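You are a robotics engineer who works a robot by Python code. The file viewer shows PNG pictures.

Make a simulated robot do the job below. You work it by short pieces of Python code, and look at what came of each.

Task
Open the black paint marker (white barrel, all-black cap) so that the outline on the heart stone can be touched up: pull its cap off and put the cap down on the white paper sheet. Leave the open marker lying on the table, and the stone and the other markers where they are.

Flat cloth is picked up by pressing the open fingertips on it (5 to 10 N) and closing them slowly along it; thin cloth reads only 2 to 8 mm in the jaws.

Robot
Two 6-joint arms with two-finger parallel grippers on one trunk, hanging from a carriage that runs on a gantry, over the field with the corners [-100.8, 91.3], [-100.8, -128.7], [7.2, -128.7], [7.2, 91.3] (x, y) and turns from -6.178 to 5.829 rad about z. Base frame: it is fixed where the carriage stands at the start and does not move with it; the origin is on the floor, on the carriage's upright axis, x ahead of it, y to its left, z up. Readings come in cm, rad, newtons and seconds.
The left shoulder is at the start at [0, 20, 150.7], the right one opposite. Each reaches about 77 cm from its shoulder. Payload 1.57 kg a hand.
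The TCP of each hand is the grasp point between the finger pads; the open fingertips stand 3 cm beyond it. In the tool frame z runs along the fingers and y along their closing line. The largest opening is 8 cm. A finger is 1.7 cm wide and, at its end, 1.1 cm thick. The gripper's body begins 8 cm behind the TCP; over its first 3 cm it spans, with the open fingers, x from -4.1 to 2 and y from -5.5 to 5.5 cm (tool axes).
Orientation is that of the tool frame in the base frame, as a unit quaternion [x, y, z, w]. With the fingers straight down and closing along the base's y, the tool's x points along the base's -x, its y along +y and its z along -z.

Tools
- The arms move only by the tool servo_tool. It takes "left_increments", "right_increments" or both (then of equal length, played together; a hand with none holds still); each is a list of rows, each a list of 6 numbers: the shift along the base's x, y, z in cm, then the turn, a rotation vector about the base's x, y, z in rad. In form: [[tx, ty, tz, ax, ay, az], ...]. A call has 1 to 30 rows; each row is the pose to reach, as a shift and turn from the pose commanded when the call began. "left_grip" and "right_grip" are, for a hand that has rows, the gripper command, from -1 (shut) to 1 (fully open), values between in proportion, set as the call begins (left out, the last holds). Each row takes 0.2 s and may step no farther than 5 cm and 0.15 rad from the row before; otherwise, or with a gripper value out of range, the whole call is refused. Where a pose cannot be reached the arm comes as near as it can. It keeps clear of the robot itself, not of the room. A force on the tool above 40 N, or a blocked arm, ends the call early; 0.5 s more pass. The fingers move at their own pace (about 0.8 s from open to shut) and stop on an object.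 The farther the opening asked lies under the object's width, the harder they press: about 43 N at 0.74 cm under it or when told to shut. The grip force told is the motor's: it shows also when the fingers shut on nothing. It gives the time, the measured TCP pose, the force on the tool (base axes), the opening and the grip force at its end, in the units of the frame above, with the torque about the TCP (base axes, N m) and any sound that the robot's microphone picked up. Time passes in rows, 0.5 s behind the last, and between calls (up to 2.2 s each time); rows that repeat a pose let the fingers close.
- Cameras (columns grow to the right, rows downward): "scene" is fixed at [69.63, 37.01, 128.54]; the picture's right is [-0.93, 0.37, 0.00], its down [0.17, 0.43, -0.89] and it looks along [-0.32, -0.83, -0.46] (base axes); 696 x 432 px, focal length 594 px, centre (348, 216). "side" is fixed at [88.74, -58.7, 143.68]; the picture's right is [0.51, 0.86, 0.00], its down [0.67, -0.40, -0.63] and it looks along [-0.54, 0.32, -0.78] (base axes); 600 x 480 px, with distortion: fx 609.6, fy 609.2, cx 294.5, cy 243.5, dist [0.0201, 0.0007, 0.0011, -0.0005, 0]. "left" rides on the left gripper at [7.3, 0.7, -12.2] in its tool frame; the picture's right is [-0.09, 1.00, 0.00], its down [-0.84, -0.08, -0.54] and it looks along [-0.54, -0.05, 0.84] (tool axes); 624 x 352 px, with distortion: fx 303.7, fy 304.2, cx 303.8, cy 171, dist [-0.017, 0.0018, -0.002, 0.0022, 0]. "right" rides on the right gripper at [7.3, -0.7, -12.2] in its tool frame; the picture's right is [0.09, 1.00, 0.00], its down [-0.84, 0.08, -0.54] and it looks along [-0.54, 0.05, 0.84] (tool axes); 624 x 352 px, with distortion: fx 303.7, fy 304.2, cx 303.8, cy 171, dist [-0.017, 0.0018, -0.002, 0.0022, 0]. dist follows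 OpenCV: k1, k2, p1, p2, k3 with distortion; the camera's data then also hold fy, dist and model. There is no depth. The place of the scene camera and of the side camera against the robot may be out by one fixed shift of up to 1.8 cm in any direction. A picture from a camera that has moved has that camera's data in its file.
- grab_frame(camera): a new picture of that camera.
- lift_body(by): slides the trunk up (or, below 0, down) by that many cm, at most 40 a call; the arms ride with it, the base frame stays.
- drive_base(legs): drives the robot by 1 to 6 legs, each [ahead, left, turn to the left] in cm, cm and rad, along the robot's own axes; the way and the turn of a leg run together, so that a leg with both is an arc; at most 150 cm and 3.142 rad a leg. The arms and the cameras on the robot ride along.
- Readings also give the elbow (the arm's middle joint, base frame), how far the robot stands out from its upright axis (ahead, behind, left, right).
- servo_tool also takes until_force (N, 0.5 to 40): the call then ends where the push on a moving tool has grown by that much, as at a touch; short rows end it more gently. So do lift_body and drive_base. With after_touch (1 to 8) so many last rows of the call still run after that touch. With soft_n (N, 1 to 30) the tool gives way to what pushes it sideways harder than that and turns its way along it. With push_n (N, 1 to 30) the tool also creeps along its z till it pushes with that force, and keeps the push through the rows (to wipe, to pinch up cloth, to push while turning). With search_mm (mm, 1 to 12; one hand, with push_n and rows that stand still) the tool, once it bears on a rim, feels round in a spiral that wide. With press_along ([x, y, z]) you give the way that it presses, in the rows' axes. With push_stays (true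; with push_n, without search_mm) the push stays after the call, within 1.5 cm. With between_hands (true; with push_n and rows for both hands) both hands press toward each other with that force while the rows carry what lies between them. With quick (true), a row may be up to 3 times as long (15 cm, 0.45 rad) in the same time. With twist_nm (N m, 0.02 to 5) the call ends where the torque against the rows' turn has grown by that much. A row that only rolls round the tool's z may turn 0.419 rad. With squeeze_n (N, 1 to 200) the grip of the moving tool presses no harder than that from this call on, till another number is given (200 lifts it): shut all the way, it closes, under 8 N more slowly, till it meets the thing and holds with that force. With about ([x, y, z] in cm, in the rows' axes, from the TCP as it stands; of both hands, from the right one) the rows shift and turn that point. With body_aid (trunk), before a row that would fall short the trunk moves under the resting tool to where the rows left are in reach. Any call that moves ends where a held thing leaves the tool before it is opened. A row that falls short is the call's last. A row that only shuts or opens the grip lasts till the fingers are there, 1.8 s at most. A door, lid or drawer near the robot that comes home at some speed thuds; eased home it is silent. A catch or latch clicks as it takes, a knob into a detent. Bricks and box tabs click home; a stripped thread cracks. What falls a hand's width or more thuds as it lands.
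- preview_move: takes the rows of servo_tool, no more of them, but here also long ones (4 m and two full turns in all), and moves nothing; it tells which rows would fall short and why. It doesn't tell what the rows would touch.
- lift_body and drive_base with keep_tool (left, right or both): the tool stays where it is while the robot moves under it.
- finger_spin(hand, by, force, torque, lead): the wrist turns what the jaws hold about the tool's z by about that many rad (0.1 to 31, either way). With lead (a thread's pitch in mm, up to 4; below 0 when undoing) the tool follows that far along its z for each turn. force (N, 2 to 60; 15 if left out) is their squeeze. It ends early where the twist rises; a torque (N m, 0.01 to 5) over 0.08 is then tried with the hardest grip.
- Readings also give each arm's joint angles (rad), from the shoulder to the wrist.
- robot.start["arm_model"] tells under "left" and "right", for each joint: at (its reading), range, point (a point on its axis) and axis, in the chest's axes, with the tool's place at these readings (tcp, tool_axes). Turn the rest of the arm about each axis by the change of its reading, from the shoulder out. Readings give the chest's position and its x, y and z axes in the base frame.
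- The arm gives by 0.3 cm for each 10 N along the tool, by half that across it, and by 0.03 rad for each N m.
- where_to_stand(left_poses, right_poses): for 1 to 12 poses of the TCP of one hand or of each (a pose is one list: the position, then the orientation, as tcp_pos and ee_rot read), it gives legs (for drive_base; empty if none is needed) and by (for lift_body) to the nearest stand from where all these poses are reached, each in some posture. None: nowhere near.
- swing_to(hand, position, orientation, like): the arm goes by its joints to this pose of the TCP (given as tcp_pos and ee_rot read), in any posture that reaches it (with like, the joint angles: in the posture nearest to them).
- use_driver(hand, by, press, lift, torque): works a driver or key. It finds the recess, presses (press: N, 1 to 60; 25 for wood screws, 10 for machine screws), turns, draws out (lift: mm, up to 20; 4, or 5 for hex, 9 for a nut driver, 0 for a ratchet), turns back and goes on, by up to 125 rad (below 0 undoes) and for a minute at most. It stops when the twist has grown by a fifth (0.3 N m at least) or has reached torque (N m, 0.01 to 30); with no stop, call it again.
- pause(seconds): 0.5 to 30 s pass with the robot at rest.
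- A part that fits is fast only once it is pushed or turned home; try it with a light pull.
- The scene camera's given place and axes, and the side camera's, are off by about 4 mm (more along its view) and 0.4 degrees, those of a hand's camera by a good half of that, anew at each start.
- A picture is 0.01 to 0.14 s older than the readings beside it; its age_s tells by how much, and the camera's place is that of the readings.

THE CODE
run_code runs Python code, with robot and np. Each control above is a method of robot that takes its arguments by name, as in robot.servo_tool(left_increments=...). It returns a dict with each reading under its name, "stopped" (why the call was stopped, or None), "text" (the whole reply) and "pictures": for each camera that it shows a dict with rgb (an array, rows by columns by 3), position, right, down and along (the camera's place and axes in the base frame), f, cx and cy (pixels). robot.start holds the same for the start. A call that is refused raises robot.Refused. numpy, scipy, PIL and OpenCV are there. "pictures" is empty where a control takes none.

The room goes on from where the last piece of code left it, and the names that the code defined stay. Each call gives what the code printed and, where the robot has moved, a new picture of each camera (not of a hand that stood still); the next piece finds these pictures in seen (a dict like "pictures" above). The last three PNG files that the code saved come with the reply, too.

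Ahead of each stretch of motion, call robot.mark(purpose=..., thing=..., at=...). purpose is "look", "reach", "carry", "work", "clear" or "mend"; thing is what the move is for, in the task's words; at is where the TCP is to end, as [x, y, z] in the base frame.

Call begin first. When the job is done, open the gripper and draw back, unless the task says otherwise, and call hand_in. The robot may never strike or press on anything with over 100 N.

Request:
begin()

```text
The code runs in /workdir/runs/start0.
time: 0.0
left_tcp_pos: [33.7, -1.74, 92.19]
left_ee_rot: [0.0, 1.0, 0.001, -0.001]
left_wrist_force: [0.4, 0.2, -0.4]
left_torque: [-0.01, -0.01, 0.04]
left_width: 7.99
left_finger_force: 0.1
left_joint angles: [-0.572, 0.822, 0.0, 0.04, 0.0, -0.864, 0.572]
left_elbow: [20.78, 6.75, 132.84]
right_tcp_pos: [32.31, -44.42, 92.28]
right_ee_rot: [0.0, 1.0, 0.0, 0.0]
right_wrist_force: [-0.1, -0.3, -0.3]
right_torque: [0.03, 0.0, 0.01]
right_width: 8.05
right_finger_force: 0.1
right_joint angles: [0.648, 0.757, 0.0, 0.202, 0.0, -0.96, -0.648]
right_elbow: [18.31, -33.87, 130.99]
trunk travel left (down, up): [-58.6, 5.0]
robot x, y, heading: [-0.01, 0.46, 0.001]
stands out: [38.8, 9.4, 28.7, 49.9]
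chest position: [-0.03, 0.14, 150.6]
chest axes: [[1.0, 0.0, 0.0], [0.0, 1.0, 0.0], [0.0, 0.0, 1.0]]
at 0 s; pictures: scene, right, left, side
```

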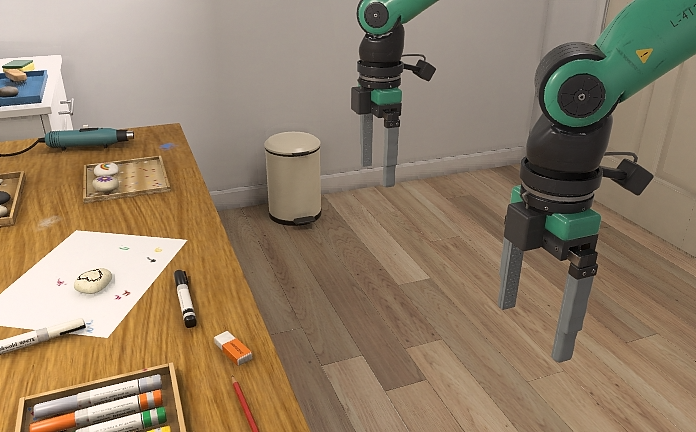

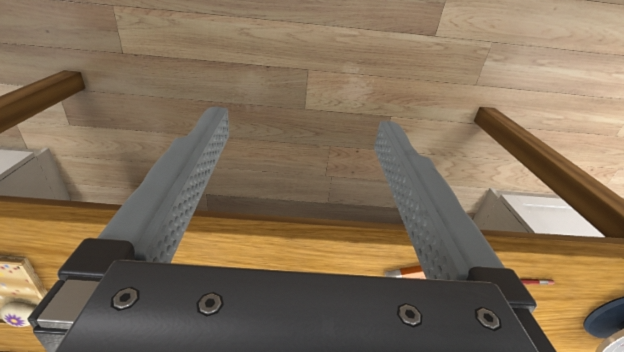

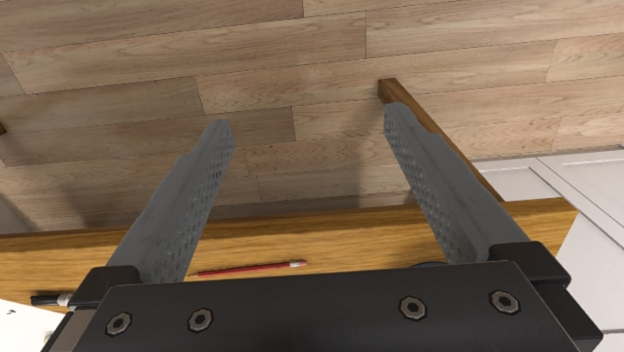

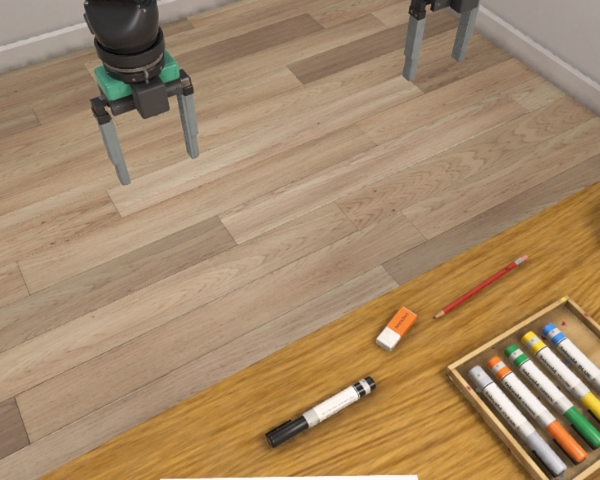

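```python
from PIL import Image
import json
S=robot.start
print(S.keys())
for k,p in S['pictures'].items():
    print(k,{a:(b if a!='rgb' else b.shape) for a,b in p.items()})
print(S['arm_model'])
def sv(p,name,box=None,s=2):
    im=Image.fromarray(np.asarray(p['rgb']).astype(np.uint8))
    if box: im=im.crop(box)
    im=im.resize((int(im.width*s),int(im.height*s)),Image.LANCZOS); im.save(name)
sv(S['pictures']['scene'],'a.png',(0,200,300,432),4)
sv(S['pictures']['side'],'b.png',(230,330,430,480),6)
sv(S['pictures']['scene'],'c.png',None,2)
```

```text
dict_keys(['stopped', 'text', 'time', 'left_tcp_pos', 'left_ee_rot', 'left_wrist_force', 'left_torque', 'left_width', 'left_finger_force', 'left_joint angles', 'left_elbow', 'right_tcp_pos', 'right_ee_rot', 'right_wrist_force', 'right_torque', 'right_width', 'right_finger_force', 'right_joint angles', 'right_elbow', 'trunk travel left (down, up)', 'robot x, y, heading', 'stands out', 'chest position', 'chest axes', 'pictures', 'arm_model'])
scene {'position': array([ 69.63,  37.01, 128.54]), 'right': array([-0.9309,  0.3654,  0.    ]), 'down': array([ 0.1676,  0.427 , -0.8886]), 'along': array([-0.3247, -0.8271, -0.4588]), 'f': 593.5, 'cx': 348.0, 'cy': 216.0, 'age_s': 0.032, 'rgb': (432, 696, 3)}
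right {'position': array([ 25.03, -45.07, 104.34]), 'right': array([-9.130e-02,  9.958e-01,  5.000e-04]), 'down': array([0.8364, 0.0764, 0.5428]), 'along': array([ 0.5405,  0.0499, -0.8399]), 'f': 303.7, 'cx': 303.8, 'cy': 171.0, 'fy': 304.2, 'dist': array([-0.017 ,  0.0018, -0.002 ,  0.0022,  0.    ]), 'model': 'radial', 'age_s': 0.045, 'rgb': (352, 624, 3)}
left {'position': array([ 26.41,  -1.16, 104.35]), 'right': array([0.0915, 0.9959, 0.0018]), 'down': array([ 0.8383, -0.078 ,  0.5396]), 'along': array([ 0.5375, -0.0479, -0.8419]), 'f': 303.7, 'cx': 303.8, 'cy': 171.0, 'fy': 304.2, 'dist': array([-0.017 ,  0.0018, -0.002 ,  0.0022,  0.    ]), 'model': 'radial', 'age_s': 0.049, 'rgb': (352, 624, 3)}
side {'position': array([ 88.74, -58.7 , 143.68]), 'right': array([0.5144, 0.8576, 0.    ]), 'down': array([ 0.6689, -0.4012, -0.6258]), 'along': array([-0.5367,  0.3219, -0.78  ]), 'f': 609.6, 'cx': 294.5, 'cy': 243.5, 'fy': 609.2, 'dist': array([ 0.0201,  0.0007,  0.0011, -0.0005,  0.    ]), 'model': 'radial', 'age_s': 0.056, 'rgb': (480, 600, 3)}
{'left': {'at': [-0.57317, 0.82118, 0.0, 0.03997, 0.0, -0.86359, 0.57317], 'range': [[-1.8675, 1.8675], [-1.15192, 2.16421], [0.0, 0.0], [0.03491, 2.56563], [-2.86234, 2.86234], [-0.95993, 2.00713], [-3.00197, 3.00197]], 'point': [[0.0, 19.96, 9.52], [0.0, 19.96, 0.0], [5.59, 16.35, -6.19], [20.54, 6.7, -18.19], [23.51, 4.79, -25.63], [33.7, -1.79, -36.04], [33.69, -1.78, -43.04]], 'axis': [[0.0, 0.0, 1.0], [-0.5422, -0.8402, 0.0], [0.0, 0.0, 0.0], [-0.5422, -0.8402, 0.0], [-0.6374, 0.4114, 0.6515], [-0.5423, -0.8402, 0.0], [0.002, -0.0013, 1.0]], 'slides': [False, False, False, False, False, False, False], 'tcp': [33.65, -1.76, -58.54], 'tool_axes': [[-1.0, 0.0, 0.002], [0.0, 1.0, 0.0013], [-0.002, 0.0013, -1.0]]}, 'right':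 {'at': [0.64717, 0.75765, 0.0, 0.20246, -0.00017, -0.95993, -0.64717], 'range': [[-1.8675, 1.8675], [-1.15192, 2.16421], [0.0, 0.0], [0.03491, 2.56563], [-2.86234, 2.86234], [-0.95993, 2.00713], [-3.00197, 3.00197]], 'point': [[0.0, -19.96, 9.52], [0.0, -19.96, 0.0], [4.98, -23.72, -6.6], [18.54, -33.97, -19.71], [21.93, -36.53, -26.76], [32.38, -44.43, -35.93], [32.38, -44.43, -42.93]], 'axis': [[0.0, 0.0, -1.0], [-0.603, -0.7977, 0.0], [0.0, 0.0, 0.0], [-0.603, -0.7977, 0.0], [0.6535, -0.494, -0.5735], [-0.603, -0.7978, 0.0001], [0.0, -0.0001, -1.0]], 'slides': [False, False, False, False, False, False, False], 'tcp': [32.38, -44.43, -58.43], 'tool_axes': [[-1.0, 0.0, 0.0], [0.0, 1.0, -0.0001], [0.0, -0.0001, -1.0]]}}
at 0 s; pictures: a.png, b.png, c.png
```

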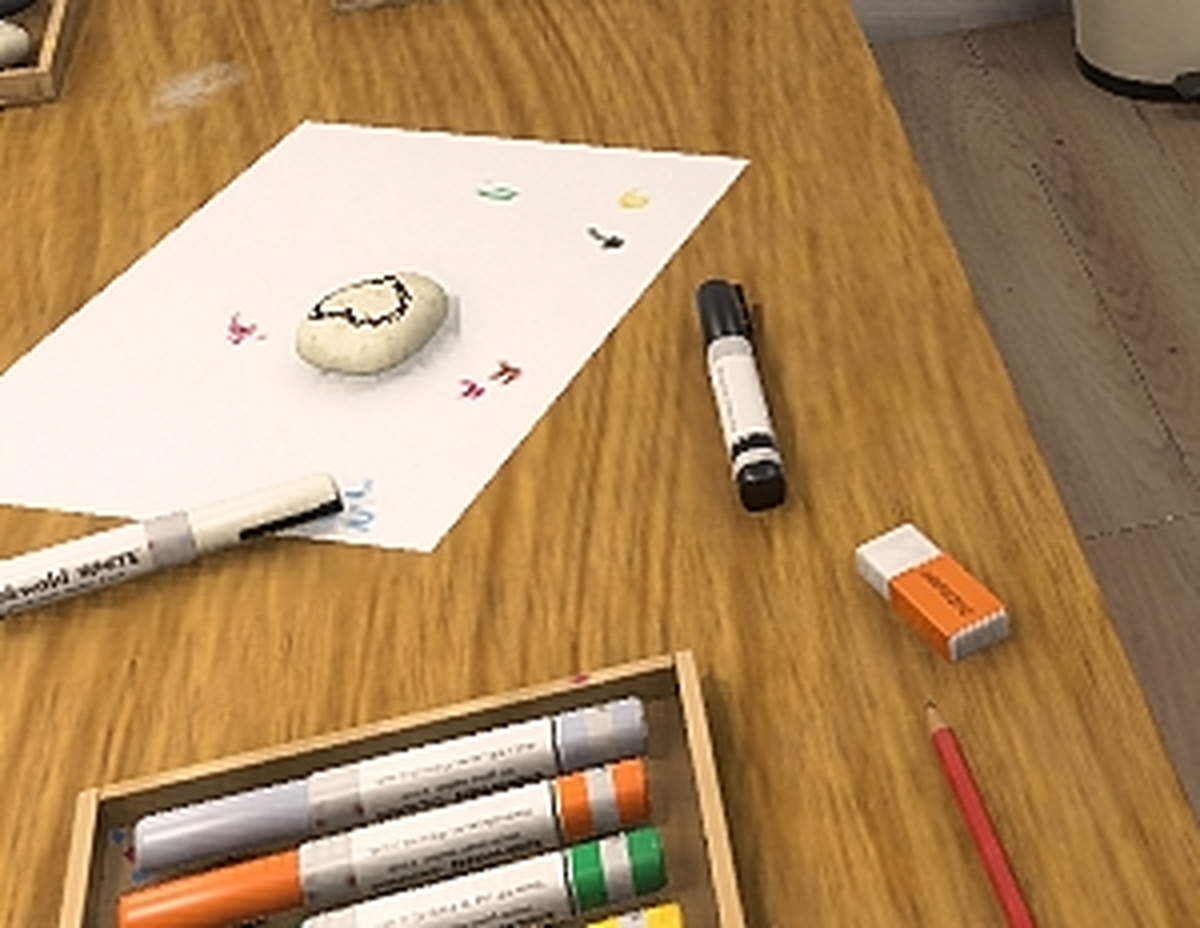

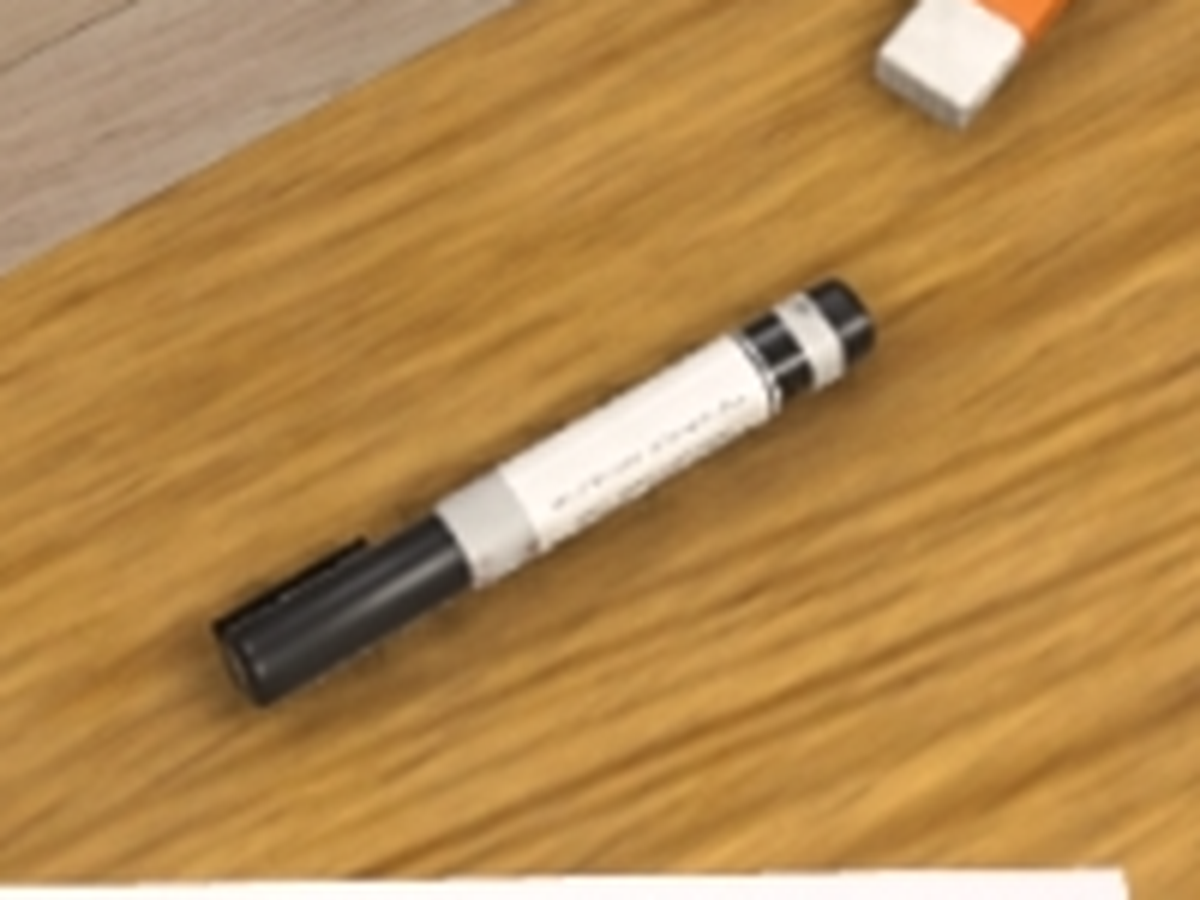

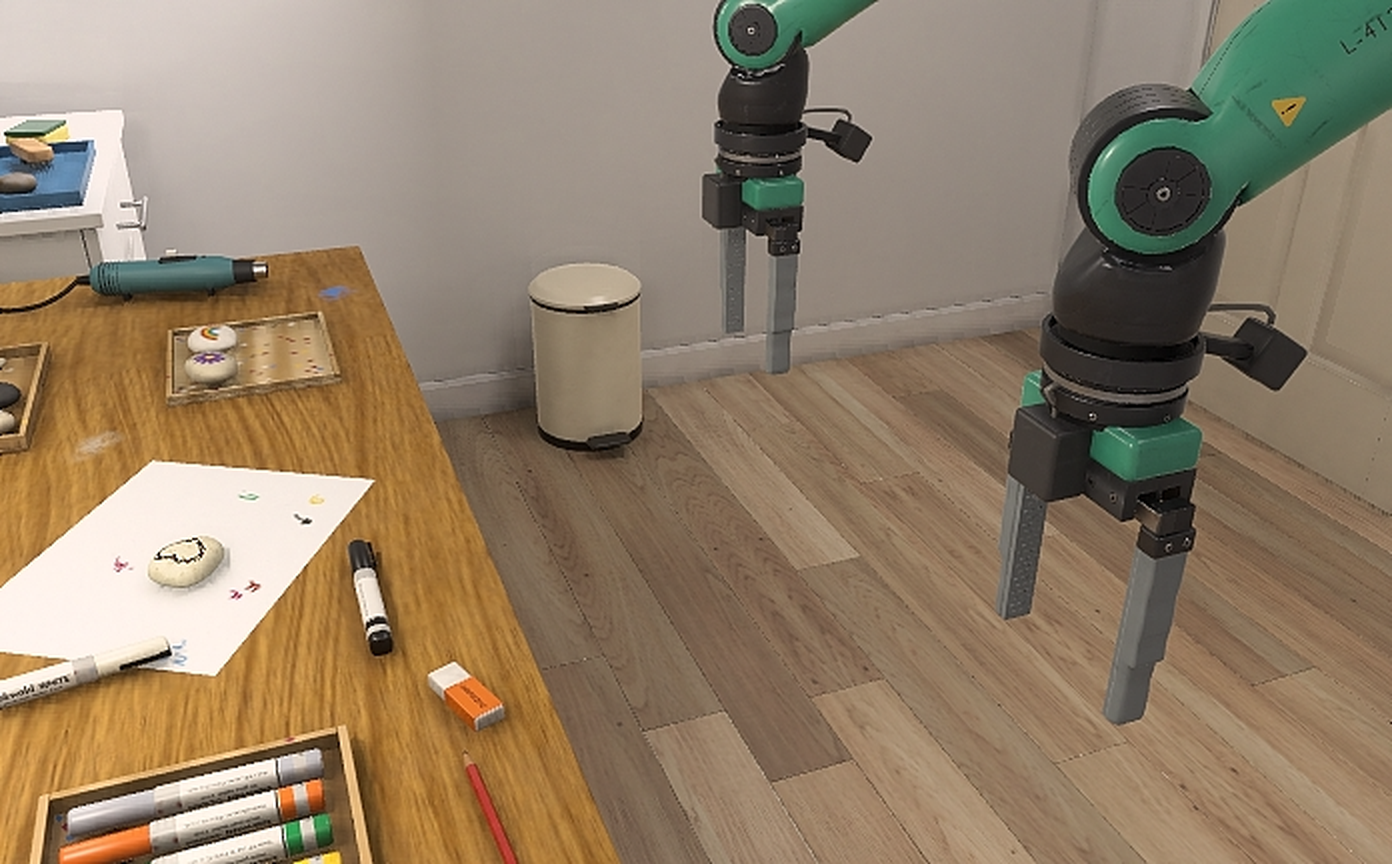

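```python
import cv2
from scipy.spatial.transform import Rotation as Rot
def ray(p,u,v):
    K=np.array([[p['f'],0,p['cx']],[0,p.get('fy',p['f']),p['cy']],[0,0,1.]])
    d=np.array(p.get('dist',np.zeros(5)),float)
    x,y=cv2.undistortPoints(np.array([[[u,v]]],float),K,d)[0,0]
    r=p['right']*x+p['down']*y+p['along']
    return np.array(p['position'],float), r/np.linalg.norm(r)
def proj(p,X):
    X=np.atleast_2d(np.array(X,float))-p['position']
    c=np.stack([X@p['right'],X@p['down'],X@p['along']],1)
    K=np.array([[p['f'],0,p['cx']],[0,p.get('fy',p['f']),p['cy']],[0,0,1.]])
    d=np.array(p.get('dist',np.zeros(5)),float)
    return cv2.projectPoints(c,np.zeros(3),np.zeros(3),K,d)[0][:,0]
def tri(*rs):
    A=np.zeros((3,3));b=np.zeros(3)
    for o,d in rs:
        M=np.eye(3)-np.outer(d,d);A+=M;b+=M@o
    X=np.linalg.solve(A,b)
    return X,[round(float(np.linalg.norm(np.cross(X-o,d))),2) for o,d in rs]
def onz(p,u,v,z):
    o,d=ray(p,u,v);return o+d*(z-o[2])/d[2]
P=S['pictures'];sc,sd=P['scene'],P['side']
np.set_printoptions(precision=2,suppress=True)
def A(x,y):return (x/4-.5,200+y/4-.5)
def B(x,y):return (230+x/6-.5,330+y/6-.5)
for n,a,b in [('cap end',A(716,290),B(238,668)),('tail',A(763,490),B(857,315)),('capjoint',A(729,345),B(455,550)),('pencil tip',A(929,703),(434,318)),('paper corner',A(432,551),B(1122,868)),('paper c2',A(750,160),(160,479)),('tray corner',A(686,653),(447,367))]:
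    print(n,*tri(ray(sc,*a),ray(sd,*b)))
for h in ['left','right']:
    t=np.array(S[h+'_tcp_pos'])
    for s in (1,-1):
        X=t+[0,s*4.55,-3]
        print(h,s,X,proj(sc,X),proj(sd,X))
sv(sc,'a.png',(470,260,620,380),7)
sv(sc,'b.png',(330,120,430,200),8)
sv(sd,'c.png',(90,0,490,200),3.5)
```

```text
cap end [ 65.49 -48.01  76.79] [0.04, 0.04]
tail [ 65.63 -34.03  76.82] [0.04, 0.04]
capjoint [ 65.62 -43.42  77.  ] [0.04, 0.04]
pencil tip [ 62.26 -21.79  76.28] [0.07, 0.07]
paper corner [ 76.68 -35.91  75.97] [0.08, 0.08]
paper c2 [ 62.64 -60.07  75.8 ] [0.0, 0.0]
tray corner [ 69.02 -25.5   77.54] [0.2, 0.2]
left 1 [33.7   2.81 89.19] [[562.36 362.73]] [[457.03  61.48]]
left -1 [33.7  -6.29 89.19] [[507.62 310.69]] [[408.67  80.67]]
right 1 [ 32.31 -39.87  89.28] [[390.11 189.43]] [[194.75 156.41]]
right -1 [ 32.31 -48.97  89.28] [[367.49 168.62]] [[127.95 182.36]]
at 0 s; pictures: a.png, b.png, c.png
```

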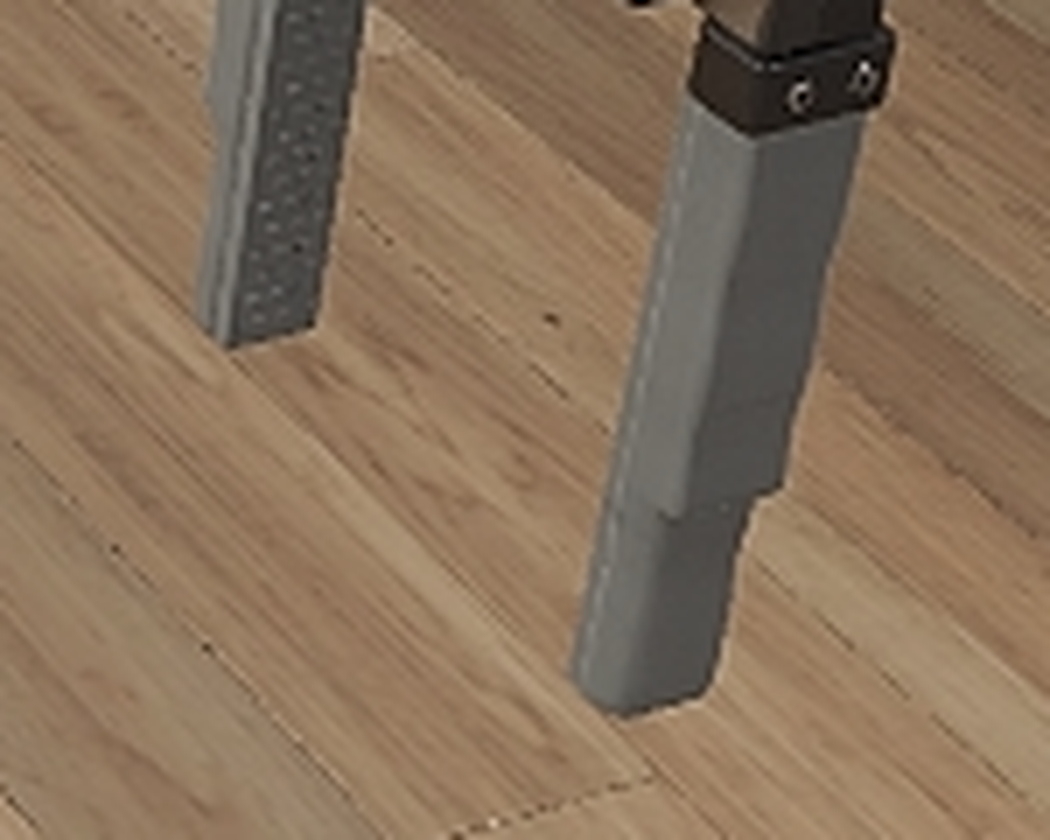

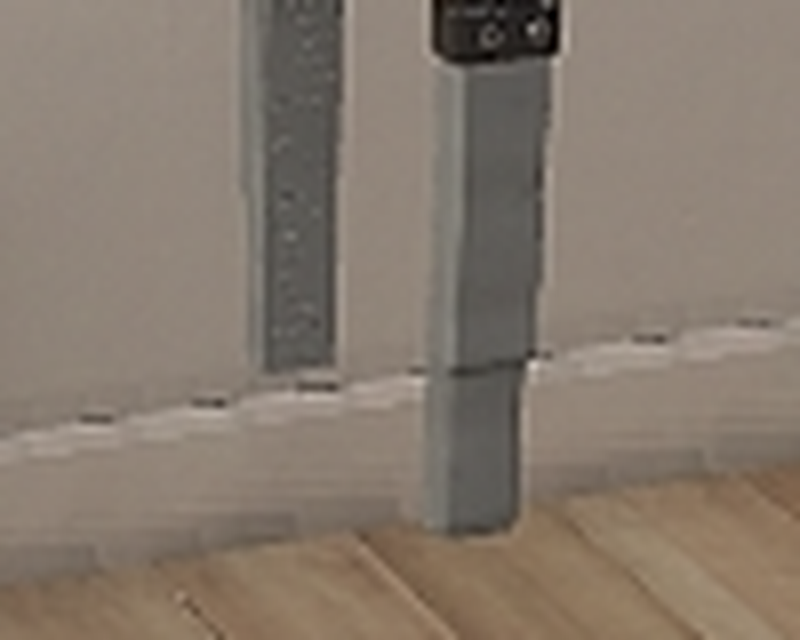

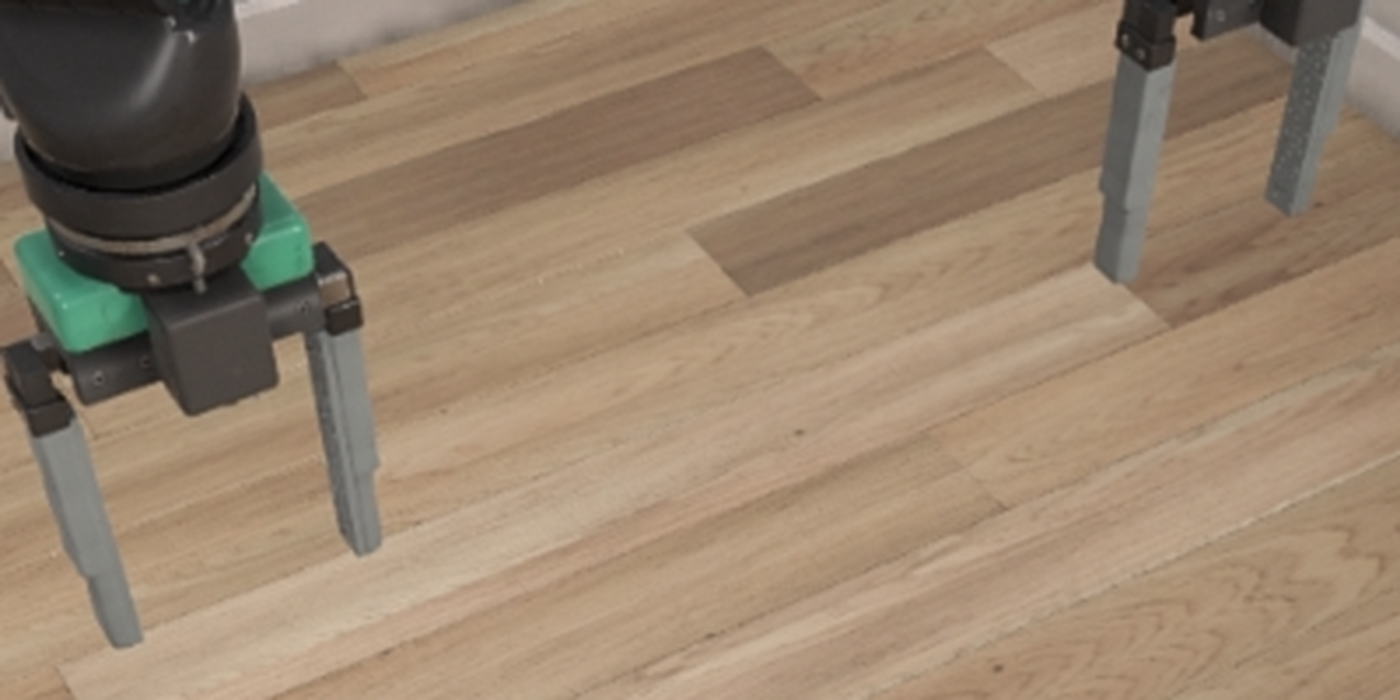

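```python
from scipy.optimize import least_squares
L=np.array(S['left_tcp_pos']);R_=np.array(S['right_tcp_pos'])
obs=[(sc,L+[.85,-4,-3],(502.4,309.5)),(sc,L+[-.85,-4,-3],(514.6,306.1)),(sc,L+[.8,5.1,-3],(558.4,362.1)),(sc,L+[-.8,5.1,-3],(570.4,358.6)),
(sc,R_+[.85,-4,-3],(362.3,166)),(sc,R_+[-.85,-4,-3],(371.5,165.4)),(sc,R_+[.8,5.1,-3],(385.5,186.4)),(sc,R_+[-.8,5.1,-3],(394.3,185.5)),
(sd,R_+[.85,-4.55,-3],(125.6,184)),(sd,R_+[.85,4.55,-3],(195.1,157.2)),(sd,L+[.85,-4.55,-3],(411.6,79.6)),(sd,L+[.85,4.55,-3],(460.5,60.3))]
def res(s): return np.concatenate([proj(p,X+s)[0]-uv for p,X,uv in obs])
r=least_squares(res,np.zeros(3));print(r.x,res(r.x).reshape(-1,2))
for cam in (sc,sd):
    f=lambda s:np.concatenate([proj(p,X+s)[0]-uv for p,X,uv in obs if p is cam])
    print(least_squares(f,np.zeros(3)).x)
sv(P['left'],'a.png',(0,230,330,352),4)
sv(P['right'],'b.png',(360,230,624,352),4)
sv(sd,'c.png',(360,240,560,370),6)
```

```text
[ 0.11 -0.29  0.67] [[-0.09 -0.57]
 [ 0.8  -0.54]
 [-0.83 -0.72]
 [ 0.6  -1.29]
 [ 0.6   0.31]
 [ 0.62 -0.49]
 [ 0.14  0.66]
 [ 0.6   0.02]
 [ 1.84  0.22]
 [ 0.13  0.62]
 [ 0.26  1.33]
 [ 0.24  1.19]]
[ 0.32 -0.07  0.8 ]
[ 0.21 -0.44  0.95]
at 0 s; pictures: a.png, b.png, c.png
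```

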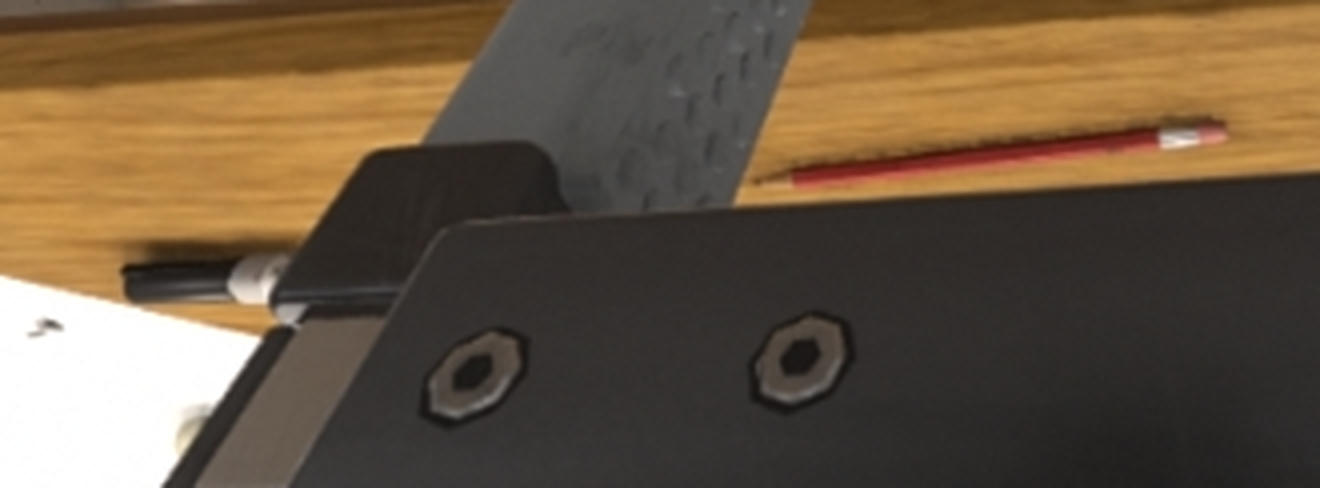

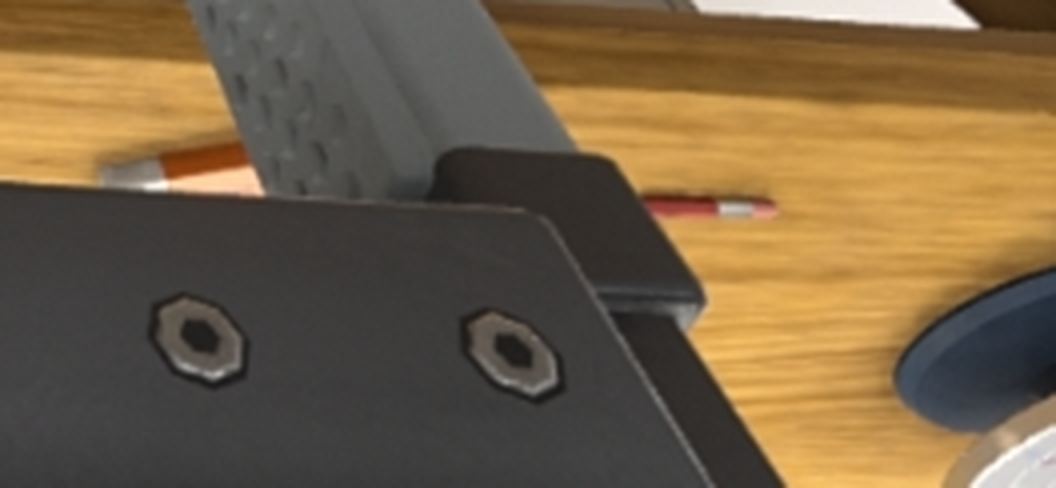

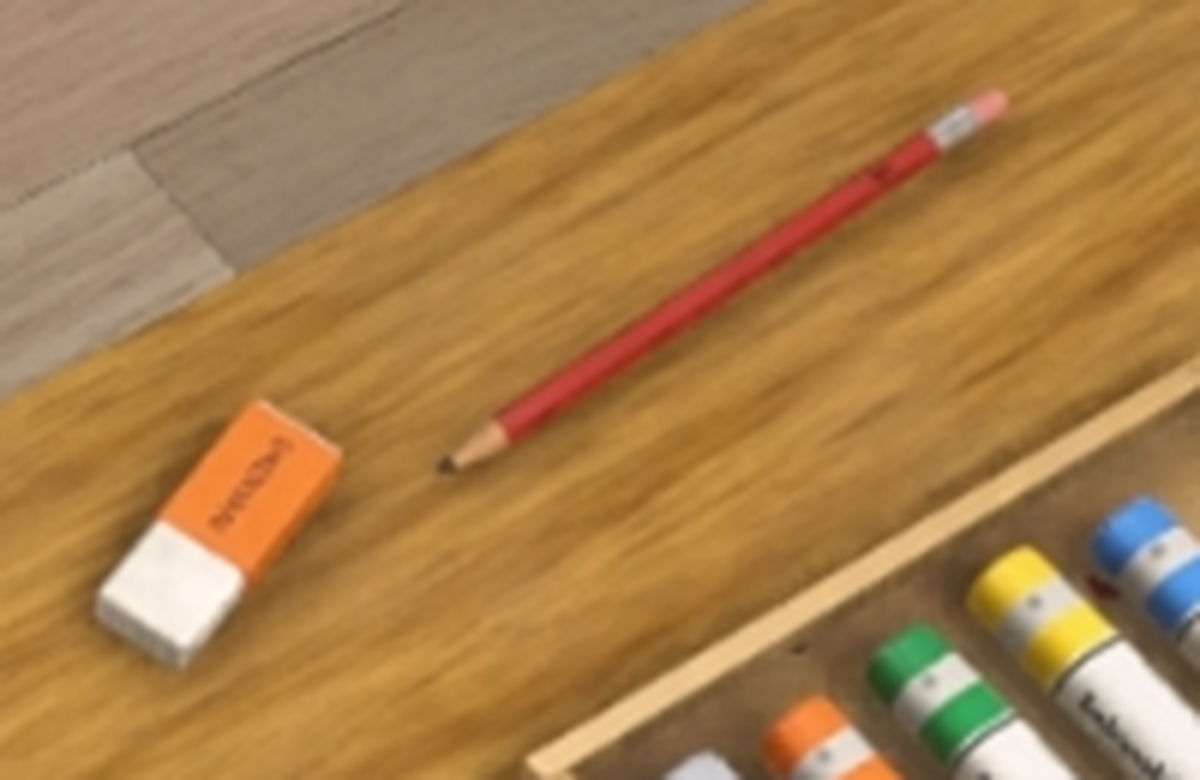

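```python
SH=np.array([0.11,-0.29,0.67])
def fix(p):
    q=dict(p);q['position']=np.array(p['position'])-SH;return q
sc0,sd0=fix(sc),fix(sd)
ZT=75.2
print('edge side',onz(sd0,36,479,ZT),onz(sd0,599,183,ZT),'scene',onz(sc0,180,123,ZT),onz(sc0,309,431,ZT))
print('paper',[onz(sc0,*A(*a),ZT) for a in [(432,551),(750,160),(305,121),(0,375),(0,502)]])
print('stone',onz(sc0,*A(372,322),ZT+1),'marks',[onz(sc0,*A(*a),ZT) for a in [(497,192),(633,199),(607,239),(490,380)]])
print('white marker',onz(sc0,*A(340,495),ZT+.9),onz(sc0,*A(0,585),ZT+.9))
C=lambda x,y:(360+x/6-.5,240+y/6-.5)
print('eraser',[onz(sd0,*C(*a),ZT+1.1) for a in [(97,597),(185,650),(342,452),(260,400)]])
print('pencil',tri(ray(sd0,*C(440,468)),ray(P['left'],750/4-.5,230+183/4-.5)),tri(ray(sd0,*C(955,127)),ray(P['left'],1180/4-.5,230+137/4-.5),ray(P['right'],360+735/4-.5,230+208/4-.5)),tri(ray(P['left'],1180/4-.5,230+137/4-.5),ray(P['right'],360+735/4-.5,230+208/4-.5)))
print('blue disc',onz(P['right'],584,324,ZT+1),onz(P['left'],425,263,ZT+1))
for n,b in [('capend',(238,668)),('tail',(857,315)),('joint up',(436,514)),('joint dn',(474,588)),('bar up',(600,407)),('bar dn',(645,485)),('cap up',(390,540)),('cap dn',(432,610)),('clip',(362,538)),('clip2',(213,625))]:
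    print(n,onz(sd0,*B(*b),76.1))
AM=S['arm_model']
def fk(h,q):
    m=AM[h];Rm=np.eye(3);t=np.zeros(3);pts=[]
    for i in range(7):
        pts.append(Rm@np.array(m['point'][i])+t)
        if i==2: continue
        a=np.array(m['axis'][i]);a=a/np.linalg.norm(a);p=np.array(m['point'][i])
        Ri=Rot.from_rotvec(a*(q[i]-m['at'][i])).as_matrix()
        t=t+Rm@(p-Ri@p);Rm=Rm@Ri
    return Rm@np.array(m['tcp'])+t, Rm@np.array(m['tool_axes']).T, pts
def ik(h,pos,Rm,stand,q0=None):
    x,y,hd,z=stand;Rz=Rot.from_rotvec([0,0,hd]).as_matrix()
    p=Rz.T@(np.array(pos)-[x,y,z]);Rl=Rz.T@Rm
    if q0 is None:q0=[0,.8,0,.5,0,-.7,0]
    idx=[0,1,3,4,5,6]
    def f(v):
        q=np.zeros(7);q[idx]=v;a,b,_=fk(h,q)
        return np.r_[a-p,20*Rot.from_matrix(b@Rl.T).as_rotvec()]
    r=least_squares(f,np.array(q0,float)[idx],bounds=([-3,-2,0.0349,-3,-2.5,-4],[3,3,2.6,3,0.0,4]))
    q=np.zeros(7);q[idx]=r.x
    return q,round(float(np.linalg.norm(r.fun)),2)
def grip_R(ax,alpha,roll):
    # ax: horizontal unit vector toward which the fingers lean; roll: turn about it
    ax=np.array(ax,float);ax/=np.linalg.norm(ax)
    z=ax*np.sin(alpha)+np.array([0,0,-1.])*np.cos(alpha)
    x=-ax*np.cos(alpha)+np.array([0,0,-1.])*np.sin(alpha)
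    M=np.stack([x,np.cross(z,x),z],1)
    return Rot.from_rotvec(ax*roll).as_matrix()@M
rad=np.radians
print(grip_R([0,-1,0],rad(30),rad(3)))
G=np.array([65.5,-37.5,76.1])
for hd in (-45,-50,-55,-60):
  for phi in (0,3):
    Rg=grip_R([0,-1,0],rad(30),rad(phi));tcp=G-2.6*Rg[:,2];w=tcp-22.5*Rg[:,2]
    for yc in (-15,-20,-25,-30,-35):
        sh=np.array([7.0-19.96*np.sin(rad(hd)),yc+19.96*np.cos(rad(hd))])
        zs=w[2]+np.sqrt(53.8**2-np.sum((w[:2]-sh)**2))
        print(hd,phi,yc,round(zs,1),*ik('left',tcp,Rg,(7.0,yc,rad(hd),zs)))
```

```text
edge side [ 55.6  -71.21  75.2 ] [55.84 16.04 75.2 ] scene [  55.11 -127.1    75.2 ] [55.84 -9.68 75.2 ]
paper [array([ 76.66, -35.74,  75.2 ]), array([ 62.53, -59.65,  75.2 ]), array([ 81.19, -70.9 ,  75.2 ]), array([ 91.87, -53.11,  75.2 ]), array([ 90.92, -44.27,  75.2 ])]
stone [ 78.29 -50.12  76.2 ] marks [array([ 73.26, -60.81,  75.2 ]), array([ 67.77, -58.01,  75.2 ]), array([ 69.13, -54.96,  75.2 ]), array([ 74.27, -45.84,  75.2 ])]
white marker [ 79.46 -38.94  76.1 ] [ 90.02 -37.87  76.1 ]
eraser [array([ 61.01, -30.06,  76.3 ]), array([ 62.94, -29.23,  76.3 ]), array([ 60.82, -23.5 ,  76.3 ]), array([ 58.87, -24.2 ,  76.3 ])]
pencil (array([ 61.69, -21.53,  75.24]), [0.17, 0.17]) (array([60.54, -5.41, 75.19]), [0.18, 0.17, 0.1]) (array([60.32, -5.56, 75.3 ]), [0.03, 0.03])
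blue disc [69.38  6.05 76.2 ] [60.87 12.42 76.2 ]
capend [ 65.33 -47.72  76.1 ]
tail [ 65.45 -33.72  76.1 ]
joint up [ 64.68 -43.02  76.1 ]
joint dn [ 66.29 -43.16  76.1 ]
bar up [ 64.46 -39.15  76.1 ]
bar dn [ 66.24 -39.27  76.1 ]
cap up [ 64.67 -44.03  76.1 ]
cap dn [ 66.24 -44.06  76.1 ]
clip [ 64.36 -44.47  76.1 ]
clip2 [ 64.38 -47.72  76.1 ]
[[ 0.03  1.    0.05]
 [ 0.87  0.   -0.5 ]
 [-0.5   0.05 -0.86]]
-45 0 -15 116.4 [ 0.29  1.    0.    0.5   0.48 -1.27 -1.16] 0.0
-45 0 -20 121.5 [ 0.38  0.9   0.    0.5   0.51 -1.22 -1.3 ] 0.0
-45 0 -25 124.8 [ 0.48  0.83  0.    0.5   0.53 -1.21 -1.43] 0.0
-45 0 -30 126.9 [ 0.58  0.78  0.    0.5   0.55 -1.22 -1.54] 0.0
-45 0 -35 128.0 [ 0.69  0.76  0.    0.5   0.55 -1.26 -1.65] 0.0
-45 3 -15 118.9 [ 0.28  0.95  0.    0.5   0.47 -1.18 -1.2 ] 0.0
-45 3 -20 123.5 [ 0.37  0.85  0.    0.5   0.51 -1.13 -1.34] 0.0
-45 3 -25 126.6 [ 0.47  0.79  0.    0.5   0.54 -1.13 -1.47] 0.0
-45 3 -30 128.5 [ 0.58  0.74  0.    0.5   0.56 -1.14 -1.59] 0.0
-45 3 -35 129.5 [ 0.69  0.72  0.    0.5   0.56 -1.18 -1.7 ] 0.0
-50 0 -15 120.4 [ 0.39  0.92  0.    0.5   0.49 -1.2  -1.22] 0.0
-50 0 -20 124.5 [ 0.48  0.83  0.    0.5   0.53 -1.17 -1.35] 0.0
-50 0 -25 127.2 [ 0.58  0.77  0.    0.5   0.55 -1.17 -1.47] 0.0
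-50 0 -30 128.9 [ 0.69  0.73  0.    0.5   0.56 -1.19 -1.59] 0.0
-50 0 -35 129.8 [ 0.81  0.72  0.    0.5   0.56 -1.24 -1.7 ] 0.0
-50 3 -15 122.4 [ 0.38  0.88  0.    0.5   0.48 -1.12 -1.25] 0.0
-50 3 -20 126.2 [ 0.47  0.79  0.    0.5   0.52 -1.09 -1.38] 0.0
-50 3 -25 128.8 [ 0.58  0.74  0.    0.5   0.55 -1.09 -1.51] 0.0
-50 3 -30 130.4 [ 0.69  0.7   0.    0.5   0.57 -1.12 -1.63] 0.0
-50 3 -35 131.2 [ 0.81  0.68  0.    0.5   0.57 -1.16 -1.75] 0.0
-55 0 -15 123.5 [ 0.49  0.85  0.    0.5   0.51 -1.15 -1.26] 0.0
-55 0 -20 127.0 [ 0.59  0.78  0.    0.5   0.54 -1.14 -1.4 ] 0.0
-55 0 -25 129.3 [ 0.7   0.73  0.    0.5   0.56 -1.15 -1.52] 0.0
-55 0 -30 130.7 [ 0.81  0.69  0.    0.5   0.57 -1.17 -1.64] 0.0
-55 0 -35 131.2 [ 0.93  0.68  0.    0.5   0.56 -1.22 -1.74] 0.0
-55 3 -15 125.3 [ 0.48  0.82  0.    0.5   0.5  -1.07 -1.29] 0.0
-55 3 -20 128.5 [ 0.58  0.74  0.    0.5   0.54 -1.06 -1.43] 0.0
-55 3 -25 130.7 [ 0.69  0.69  0.    0.5   0.57 -1.07 -1.56] 0.0
-55 3 -30 132.0 [ 0.8   0.66  0.    0.5   0.58 -1.1  -1.68] 0.0
-55 3 -35 132.6 [ 0.93  0.65  0.    0.5   0.58 -1.15 -1.79] 0.0
-60 0 -15 126.1 [ 0.6   0.8   0.    0.5   0.53 -1.11 -1.31] 0.0
-60 0 -20 129.0 [ 0.7   0.73  0.    0.5   0.55 -1.11 -1.44] 0.0
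-60 0 -25 131.0 [ 0.81  0.69  0.    0.5   0.57 -1.13 -1.57] 0.0
-60 0 -30 132.1 [ 0.93  0.66  0.    0.5   0.57 -1.16 -1.68] 0.0
-60 0 -35 132.4 [ 1.05  0.65  0.    0.5   0.56 -1.21 -1.79] 0.0
-60 3 -15 127.7 [ 0.59  0.76  0.    0.5   0.52 -1.03 -1.34] 0.0
-60 3 -20 130.4 [ 0.69  0.7   0.    0.5   0.56 -1.03 -1.48] 0.0
-60 3 -25 132.3 [ 0.8   0.65  0.    0.5   0.58 -1.05 -1.61] 0.0
-60 3 -30 133.4 [ 0.92  0.63  0.    0.5   0.59 -1.09 -1.73] 0.0
-60 3 -35 133.7 [ 1.05  0.62  0.    0.5   0.58 -1.14 -1.84] 0.0
at 0 s; pictures: none, as the robot has not moved
```

```python
def pose(G,Rg,dz=2.6): 
    return [float(v) for v in np.r_[np.array(G)-dz*Rg[:,2],Rot.from_matrix(Rg).as_quat()]]
def wts(**k):
    try:
        r=robot.where_to_stand(**k);return r['text']
    except Exception as e: return 'ERR '+str(e)
G=np.array([65.4,-37.5,76.1])
for al,phi in [(30,0),(30,4),(20,0),(0,0)]:
    Rg=grip_R([0,-1,0],rad(al),rad(phi))
    print(al,phi,wts(left_poses=[pose(G,Rg),pose(G+[0,0,4],Rg)]))
Rg=grip_R([0,-1,0],rad(30),rad(4));Rr=grip_R([0,1,0],rad(30),rad(-50))
print(wts(left_poses=[pose(G,Rg)],right_poses=[pose([60,-45,82],Rr)]))
Rl=grip_R([.8,-.6,0],rad(30),0);Rr=grip_R([1,0,0],rad(30),0)
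print(wts(left_poses=[pose([63,-37,76.1],Rl)],right_poses=[pose([70,-58,76],Rr)]))
```

```text
30 0 legs: [[6.91, -45.0, 0.0], [0.0, 0.0, -0.524]]
by: -40.0
30 4 legs: [[6.91, -45.0, 0.0], [0.0, 0.0, -0.524]]
by: -40.0
20 0 legs: None
by: None
0 0 legs: None
by: None
legs: None
by: None
legs: None
by: None
at 0 s; pictures: scene, side
```

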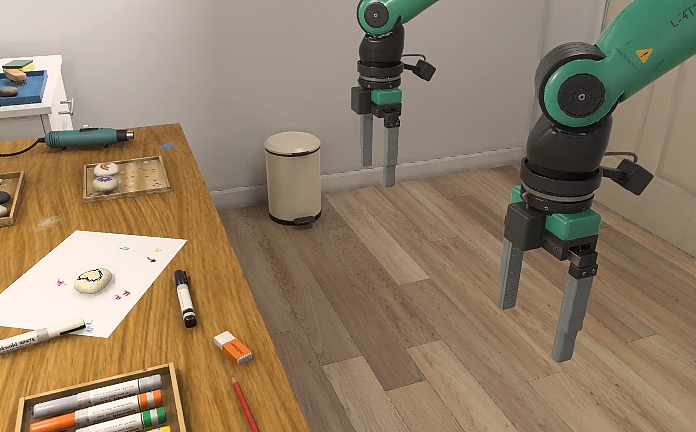

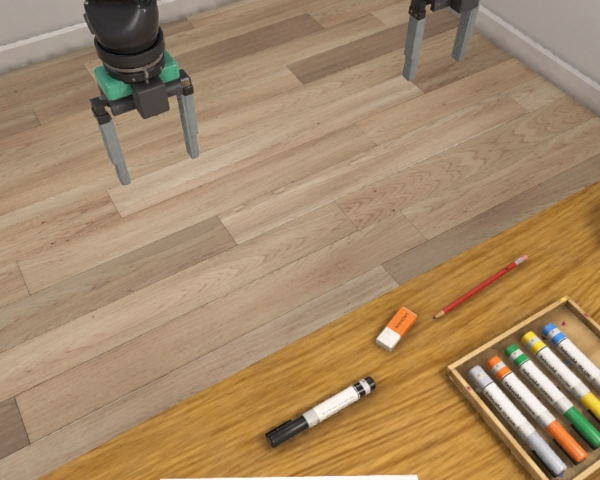

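```python
L1,L2=30.47,23.75
def aik(h,pos,Rm,stand,flip):
    x,y,hd,z=stand;Rz=Rot.from_rotvec([0,0,hd]).as_matrix()
    p=Rz.T@(np.array(pos)-[x,y,z]);Rl=Rz.T@Rm;s=1 if h=='left' else -1
    w=p-22.5*Rl[:,2]-[0,s*19.96,0]
    D=np.linalg.norm(w)
    if D>L1+L2: return None,D
    psi=np.arctan2(w[1],w[0]);b=np.arctan2(np.hypot(w[0],w[1]),-w[2])
    e=np.arccos((D*D-L1*L1-L2*L2)/(2*L1*L2));a1=b-np.arctan2(L2*np.sin(e),L1+L2*np.cos(e))
    j2=a1-.110;th=a1+e+.141;j4=th-j2
    f=np.array([np.sin(th)*np.cos(psi),np.sin(th)*np.sin(psi),-np.cos(th)])
    u=np.array([np.cos(th)*np.cos(psi),np.cos(th)*np.sin(psi),np.sin(th)])
    v=np.cross(-s*f,u);t=Rl[:,2];sg=1 if flip else -1
    j6=sg*np.arccos(np.clip(f@t,-1,1));j5=np.arctan2(sg*t@v,sg*t@u)
    u2=np.cos(j5)*u+np.sin(j5)*v;x0=-(np.cos(j6)*u2-np.sin(j6)*f)
    j7=np.arctan2(np.cross(x0,Rl[:,0])@(-s*t),x0@Rl[:,0])
    return np.array([s*psi,j2,0,j4,j5,j6,j7]),D
for h,q in [('left',[.2,1,0,.9,-2.4,1.3,.7]),('right',[.2,1,0,.9,.6,-.7,.7])]:
    a,b,_=fk(h,q);print(aik(h,a,b,(0,0,0,0),q[5]>0))
def gp(G,Rg,dz=2.6):return np.array(G)-dz*Rg[:,2],Rg
def marg(h,q,D):
    if q is None:return -(D-54.22)/10-.001
    r=np.array(AM[h]['range']);i=[0,1,3,4,5,6]
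    return min(np.min(q[i]-r[i,0]),np.min(r[i,1]-q[i]),(54.22-D)/10)
def plan(aL,aR,rho,Gm,psi=90,phi2=10):
    RA=grip_R([0,-1,0],rad(aL),rad(2));RM=grip_R([0,-1,0],rad(aL),rad(phi2))
    RB=grip_R([0,1,0],rad(aR),-rad(rho));RC=grip_R([np.sin(rad(psi)),np.cos(rad(psi)),0],rad(aR),0)
    Gm=np.array(Gm,float)
    return [('left',True,*gp([65.4,-37.5,76.1],RA)),('left',True,*gp([65.4,-37.5,84],RA)),('left',True,*gp(Gm,RM)),
     ('right',False,*gp(Gm+[0,-8,0],RB)),('right',False,*gp(Gm+[0,-13.5,0],RB)),('right',False,*gp([70,-57.8,76],RC)),('right',False,*gp([70,-57.8,80],RC))]
from scipy.optimize import minimize
for aL,aR,rho,Gm in [(30,40,90,[62,-37.5,86]),(30,45,90,[62,-37.5,86]),(35,45,90,[62,-37.5,86]),(35,50,90,[62,-37.5,86]),(35,45,70,[62,-37.5,86])]:
    PL=plan(aL,aR,rho,Gm)
    def sco(v):return -min(marg(h,*aik(h,p,R,(7.0,v[0],v[1]/50,v[2]),fl)) for h,fl,p,R in PL)
    best=min((minimize(sco,[y0,-12,z0],method='Nelder-Mead') for y0 in (-42,-50) for z0 in (102,112)),key=lambda r:r.fun)
    v=best.x;print(aL,aR,rho,'stand',v[0],v[1]/50,v[2],'margin',-best.fun)
    for h,fl,p,R in PL:print('   ',h,*aik(h,p,R,(7.0,v[0],v[1]/50,v[2]),fl))
```

```text
(array([ 0.2,  1. ,  0. ,  0.9, -2.4,  1.3,  0.7]), np.float64(51.44280615007131))
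(array([ 0.2,  1. ,  0. ,  0.9,  0.6, -0.7,  0.7]), np.float64(51.4341800119084))
30 40 90 stand -40.50167222274701 -0.2565854652866754 111.43549824638919 margin -0.022897780603595708
    left None 54.43897777551485
    left [ 0.19  1.17  0.    0.68 -2.61  1.74  1.75] 53.01839835495698
    left [ 0.18  0.9   0.    1.34 -2.59  1.96  1.9 ] 46.48728217767308
    right [-0.21  0.49  0.    1.21  1.43 -0.75 -2.95] 48.14579120417933
    right [-0.08  0.51  0.    1.17  1.48 -0.88 -3.  ] 48.66570041497419
    right None 54.438977805801876
    right [-0.3   1.08  0.    0.61 -0.03 -0.98  0.05] 53.38482970608567
30 45 90 stand -45.397032049395804 -0.2515577291754022 111.06551449955859 margin -0.011343253527555719
    left None 54.323427941629
    left [ 0.27  1.17  0.    0.69 -2.6   1.8   1.68] 52.954969827308815
    left [ 0.28  0.91  0.    1.35 -2.55  2.02  1.83] 46.4149182846223
    right [-0.29  0.54  0.    1.13  1.46 -0.76 -2.99] 49.12223061433657
    right [-0.16  0.55  0.    1.12  1.49 -0.88 -3.01] 49.26417392890033
    right [-0.39  1.    0.    0.56 -0.14 -0.78  0.2 ] 53.571747585197045
    right [-0.39  0.98  0.    0.77 -0.12 -0.97  0.16] 52.41559944327505
35 45 90 stand -45.49931380579625 -0.27250471066951204 110.55401839583811 margin -0.00042560824012571885
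    left [ 0.33  1.2   0.    0.25 -2.53  1.48  1.43] 54.219983664730385
    left [ 0.33  1.14  0.    0.72 -2.51  1.81  1.67] 52.74945080429334
    left [ 0.34  0.89  0.    1.35 -2.44  2.01  1.83] 46.36703067268949
    right [-0.31  0.56  0.    1.12  1.45 -0.76 -2.98] 49.21236993258448
    right [-0.18  0.57  0.    1.11  1.48 -0.88 -3.  ] 49.354725155393055
    right [-0.41  1.03  0.    0.51 -0.14 -0.76  0.2 ] 53.78771257342421
    right [-0.41  1.    0.    0.73 -0.12 -0.96  0.16] 52.675164151399194
35 50 90 stand -46.51837390991341 -0.2546916929034775 109.56889694242636 margin -0.01604644947350975
    left None 54.37045132379871
    left [ 0.33  1.18  0.    0.67 -2.51  1.82  1.65] 53.05100213632542
    left [ 0.34  0.93  0.    1.33 -2.44  2.02  1.82] 46.6997093277085
    right [-0.28  0.61  0.    1.07  1.47 -0.85 -2.99] 49.83452203473032
    right [-0.15  0.62  0.    1.05  1.5  -0.98 -3.02] 50.01554884323482
    right [-0.42  0.9   0.    0.77 -0.17 -0.81  0.23] 52.44122119388595
    right [-0.42  0.9   0.    0.92 -0.15 -0.96  0.19] 51.25038786967099
35 45 70 stand -49.01542347446804 -0.27765020338078855 110.71341819554439 margin -0.02783688427527713
    left None 54.48836094966347
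    left [ 0.41  1.16  0.    0.68 -2.51  1.83  1.6 ] 53.00151784332582
    left [ 0.42  0.9   0.    1.33 -2.42  2.03  1.77] 46.66103232541797
    right [-0.39  0.63  0.    1.24  0.95 -0.88 -2.25] 47.85410588374255
    right [-0.27  0.62  0.    1.26  1.03 -0.99 -2.32] 47.59912443380546
    right None 54.48836884275277
    right [-0.48  1.06  0.    0.61 -0.18 -0.9   0.26] 53.378479139460076
at 0 s; pictures: none, as the robot has not moved
```

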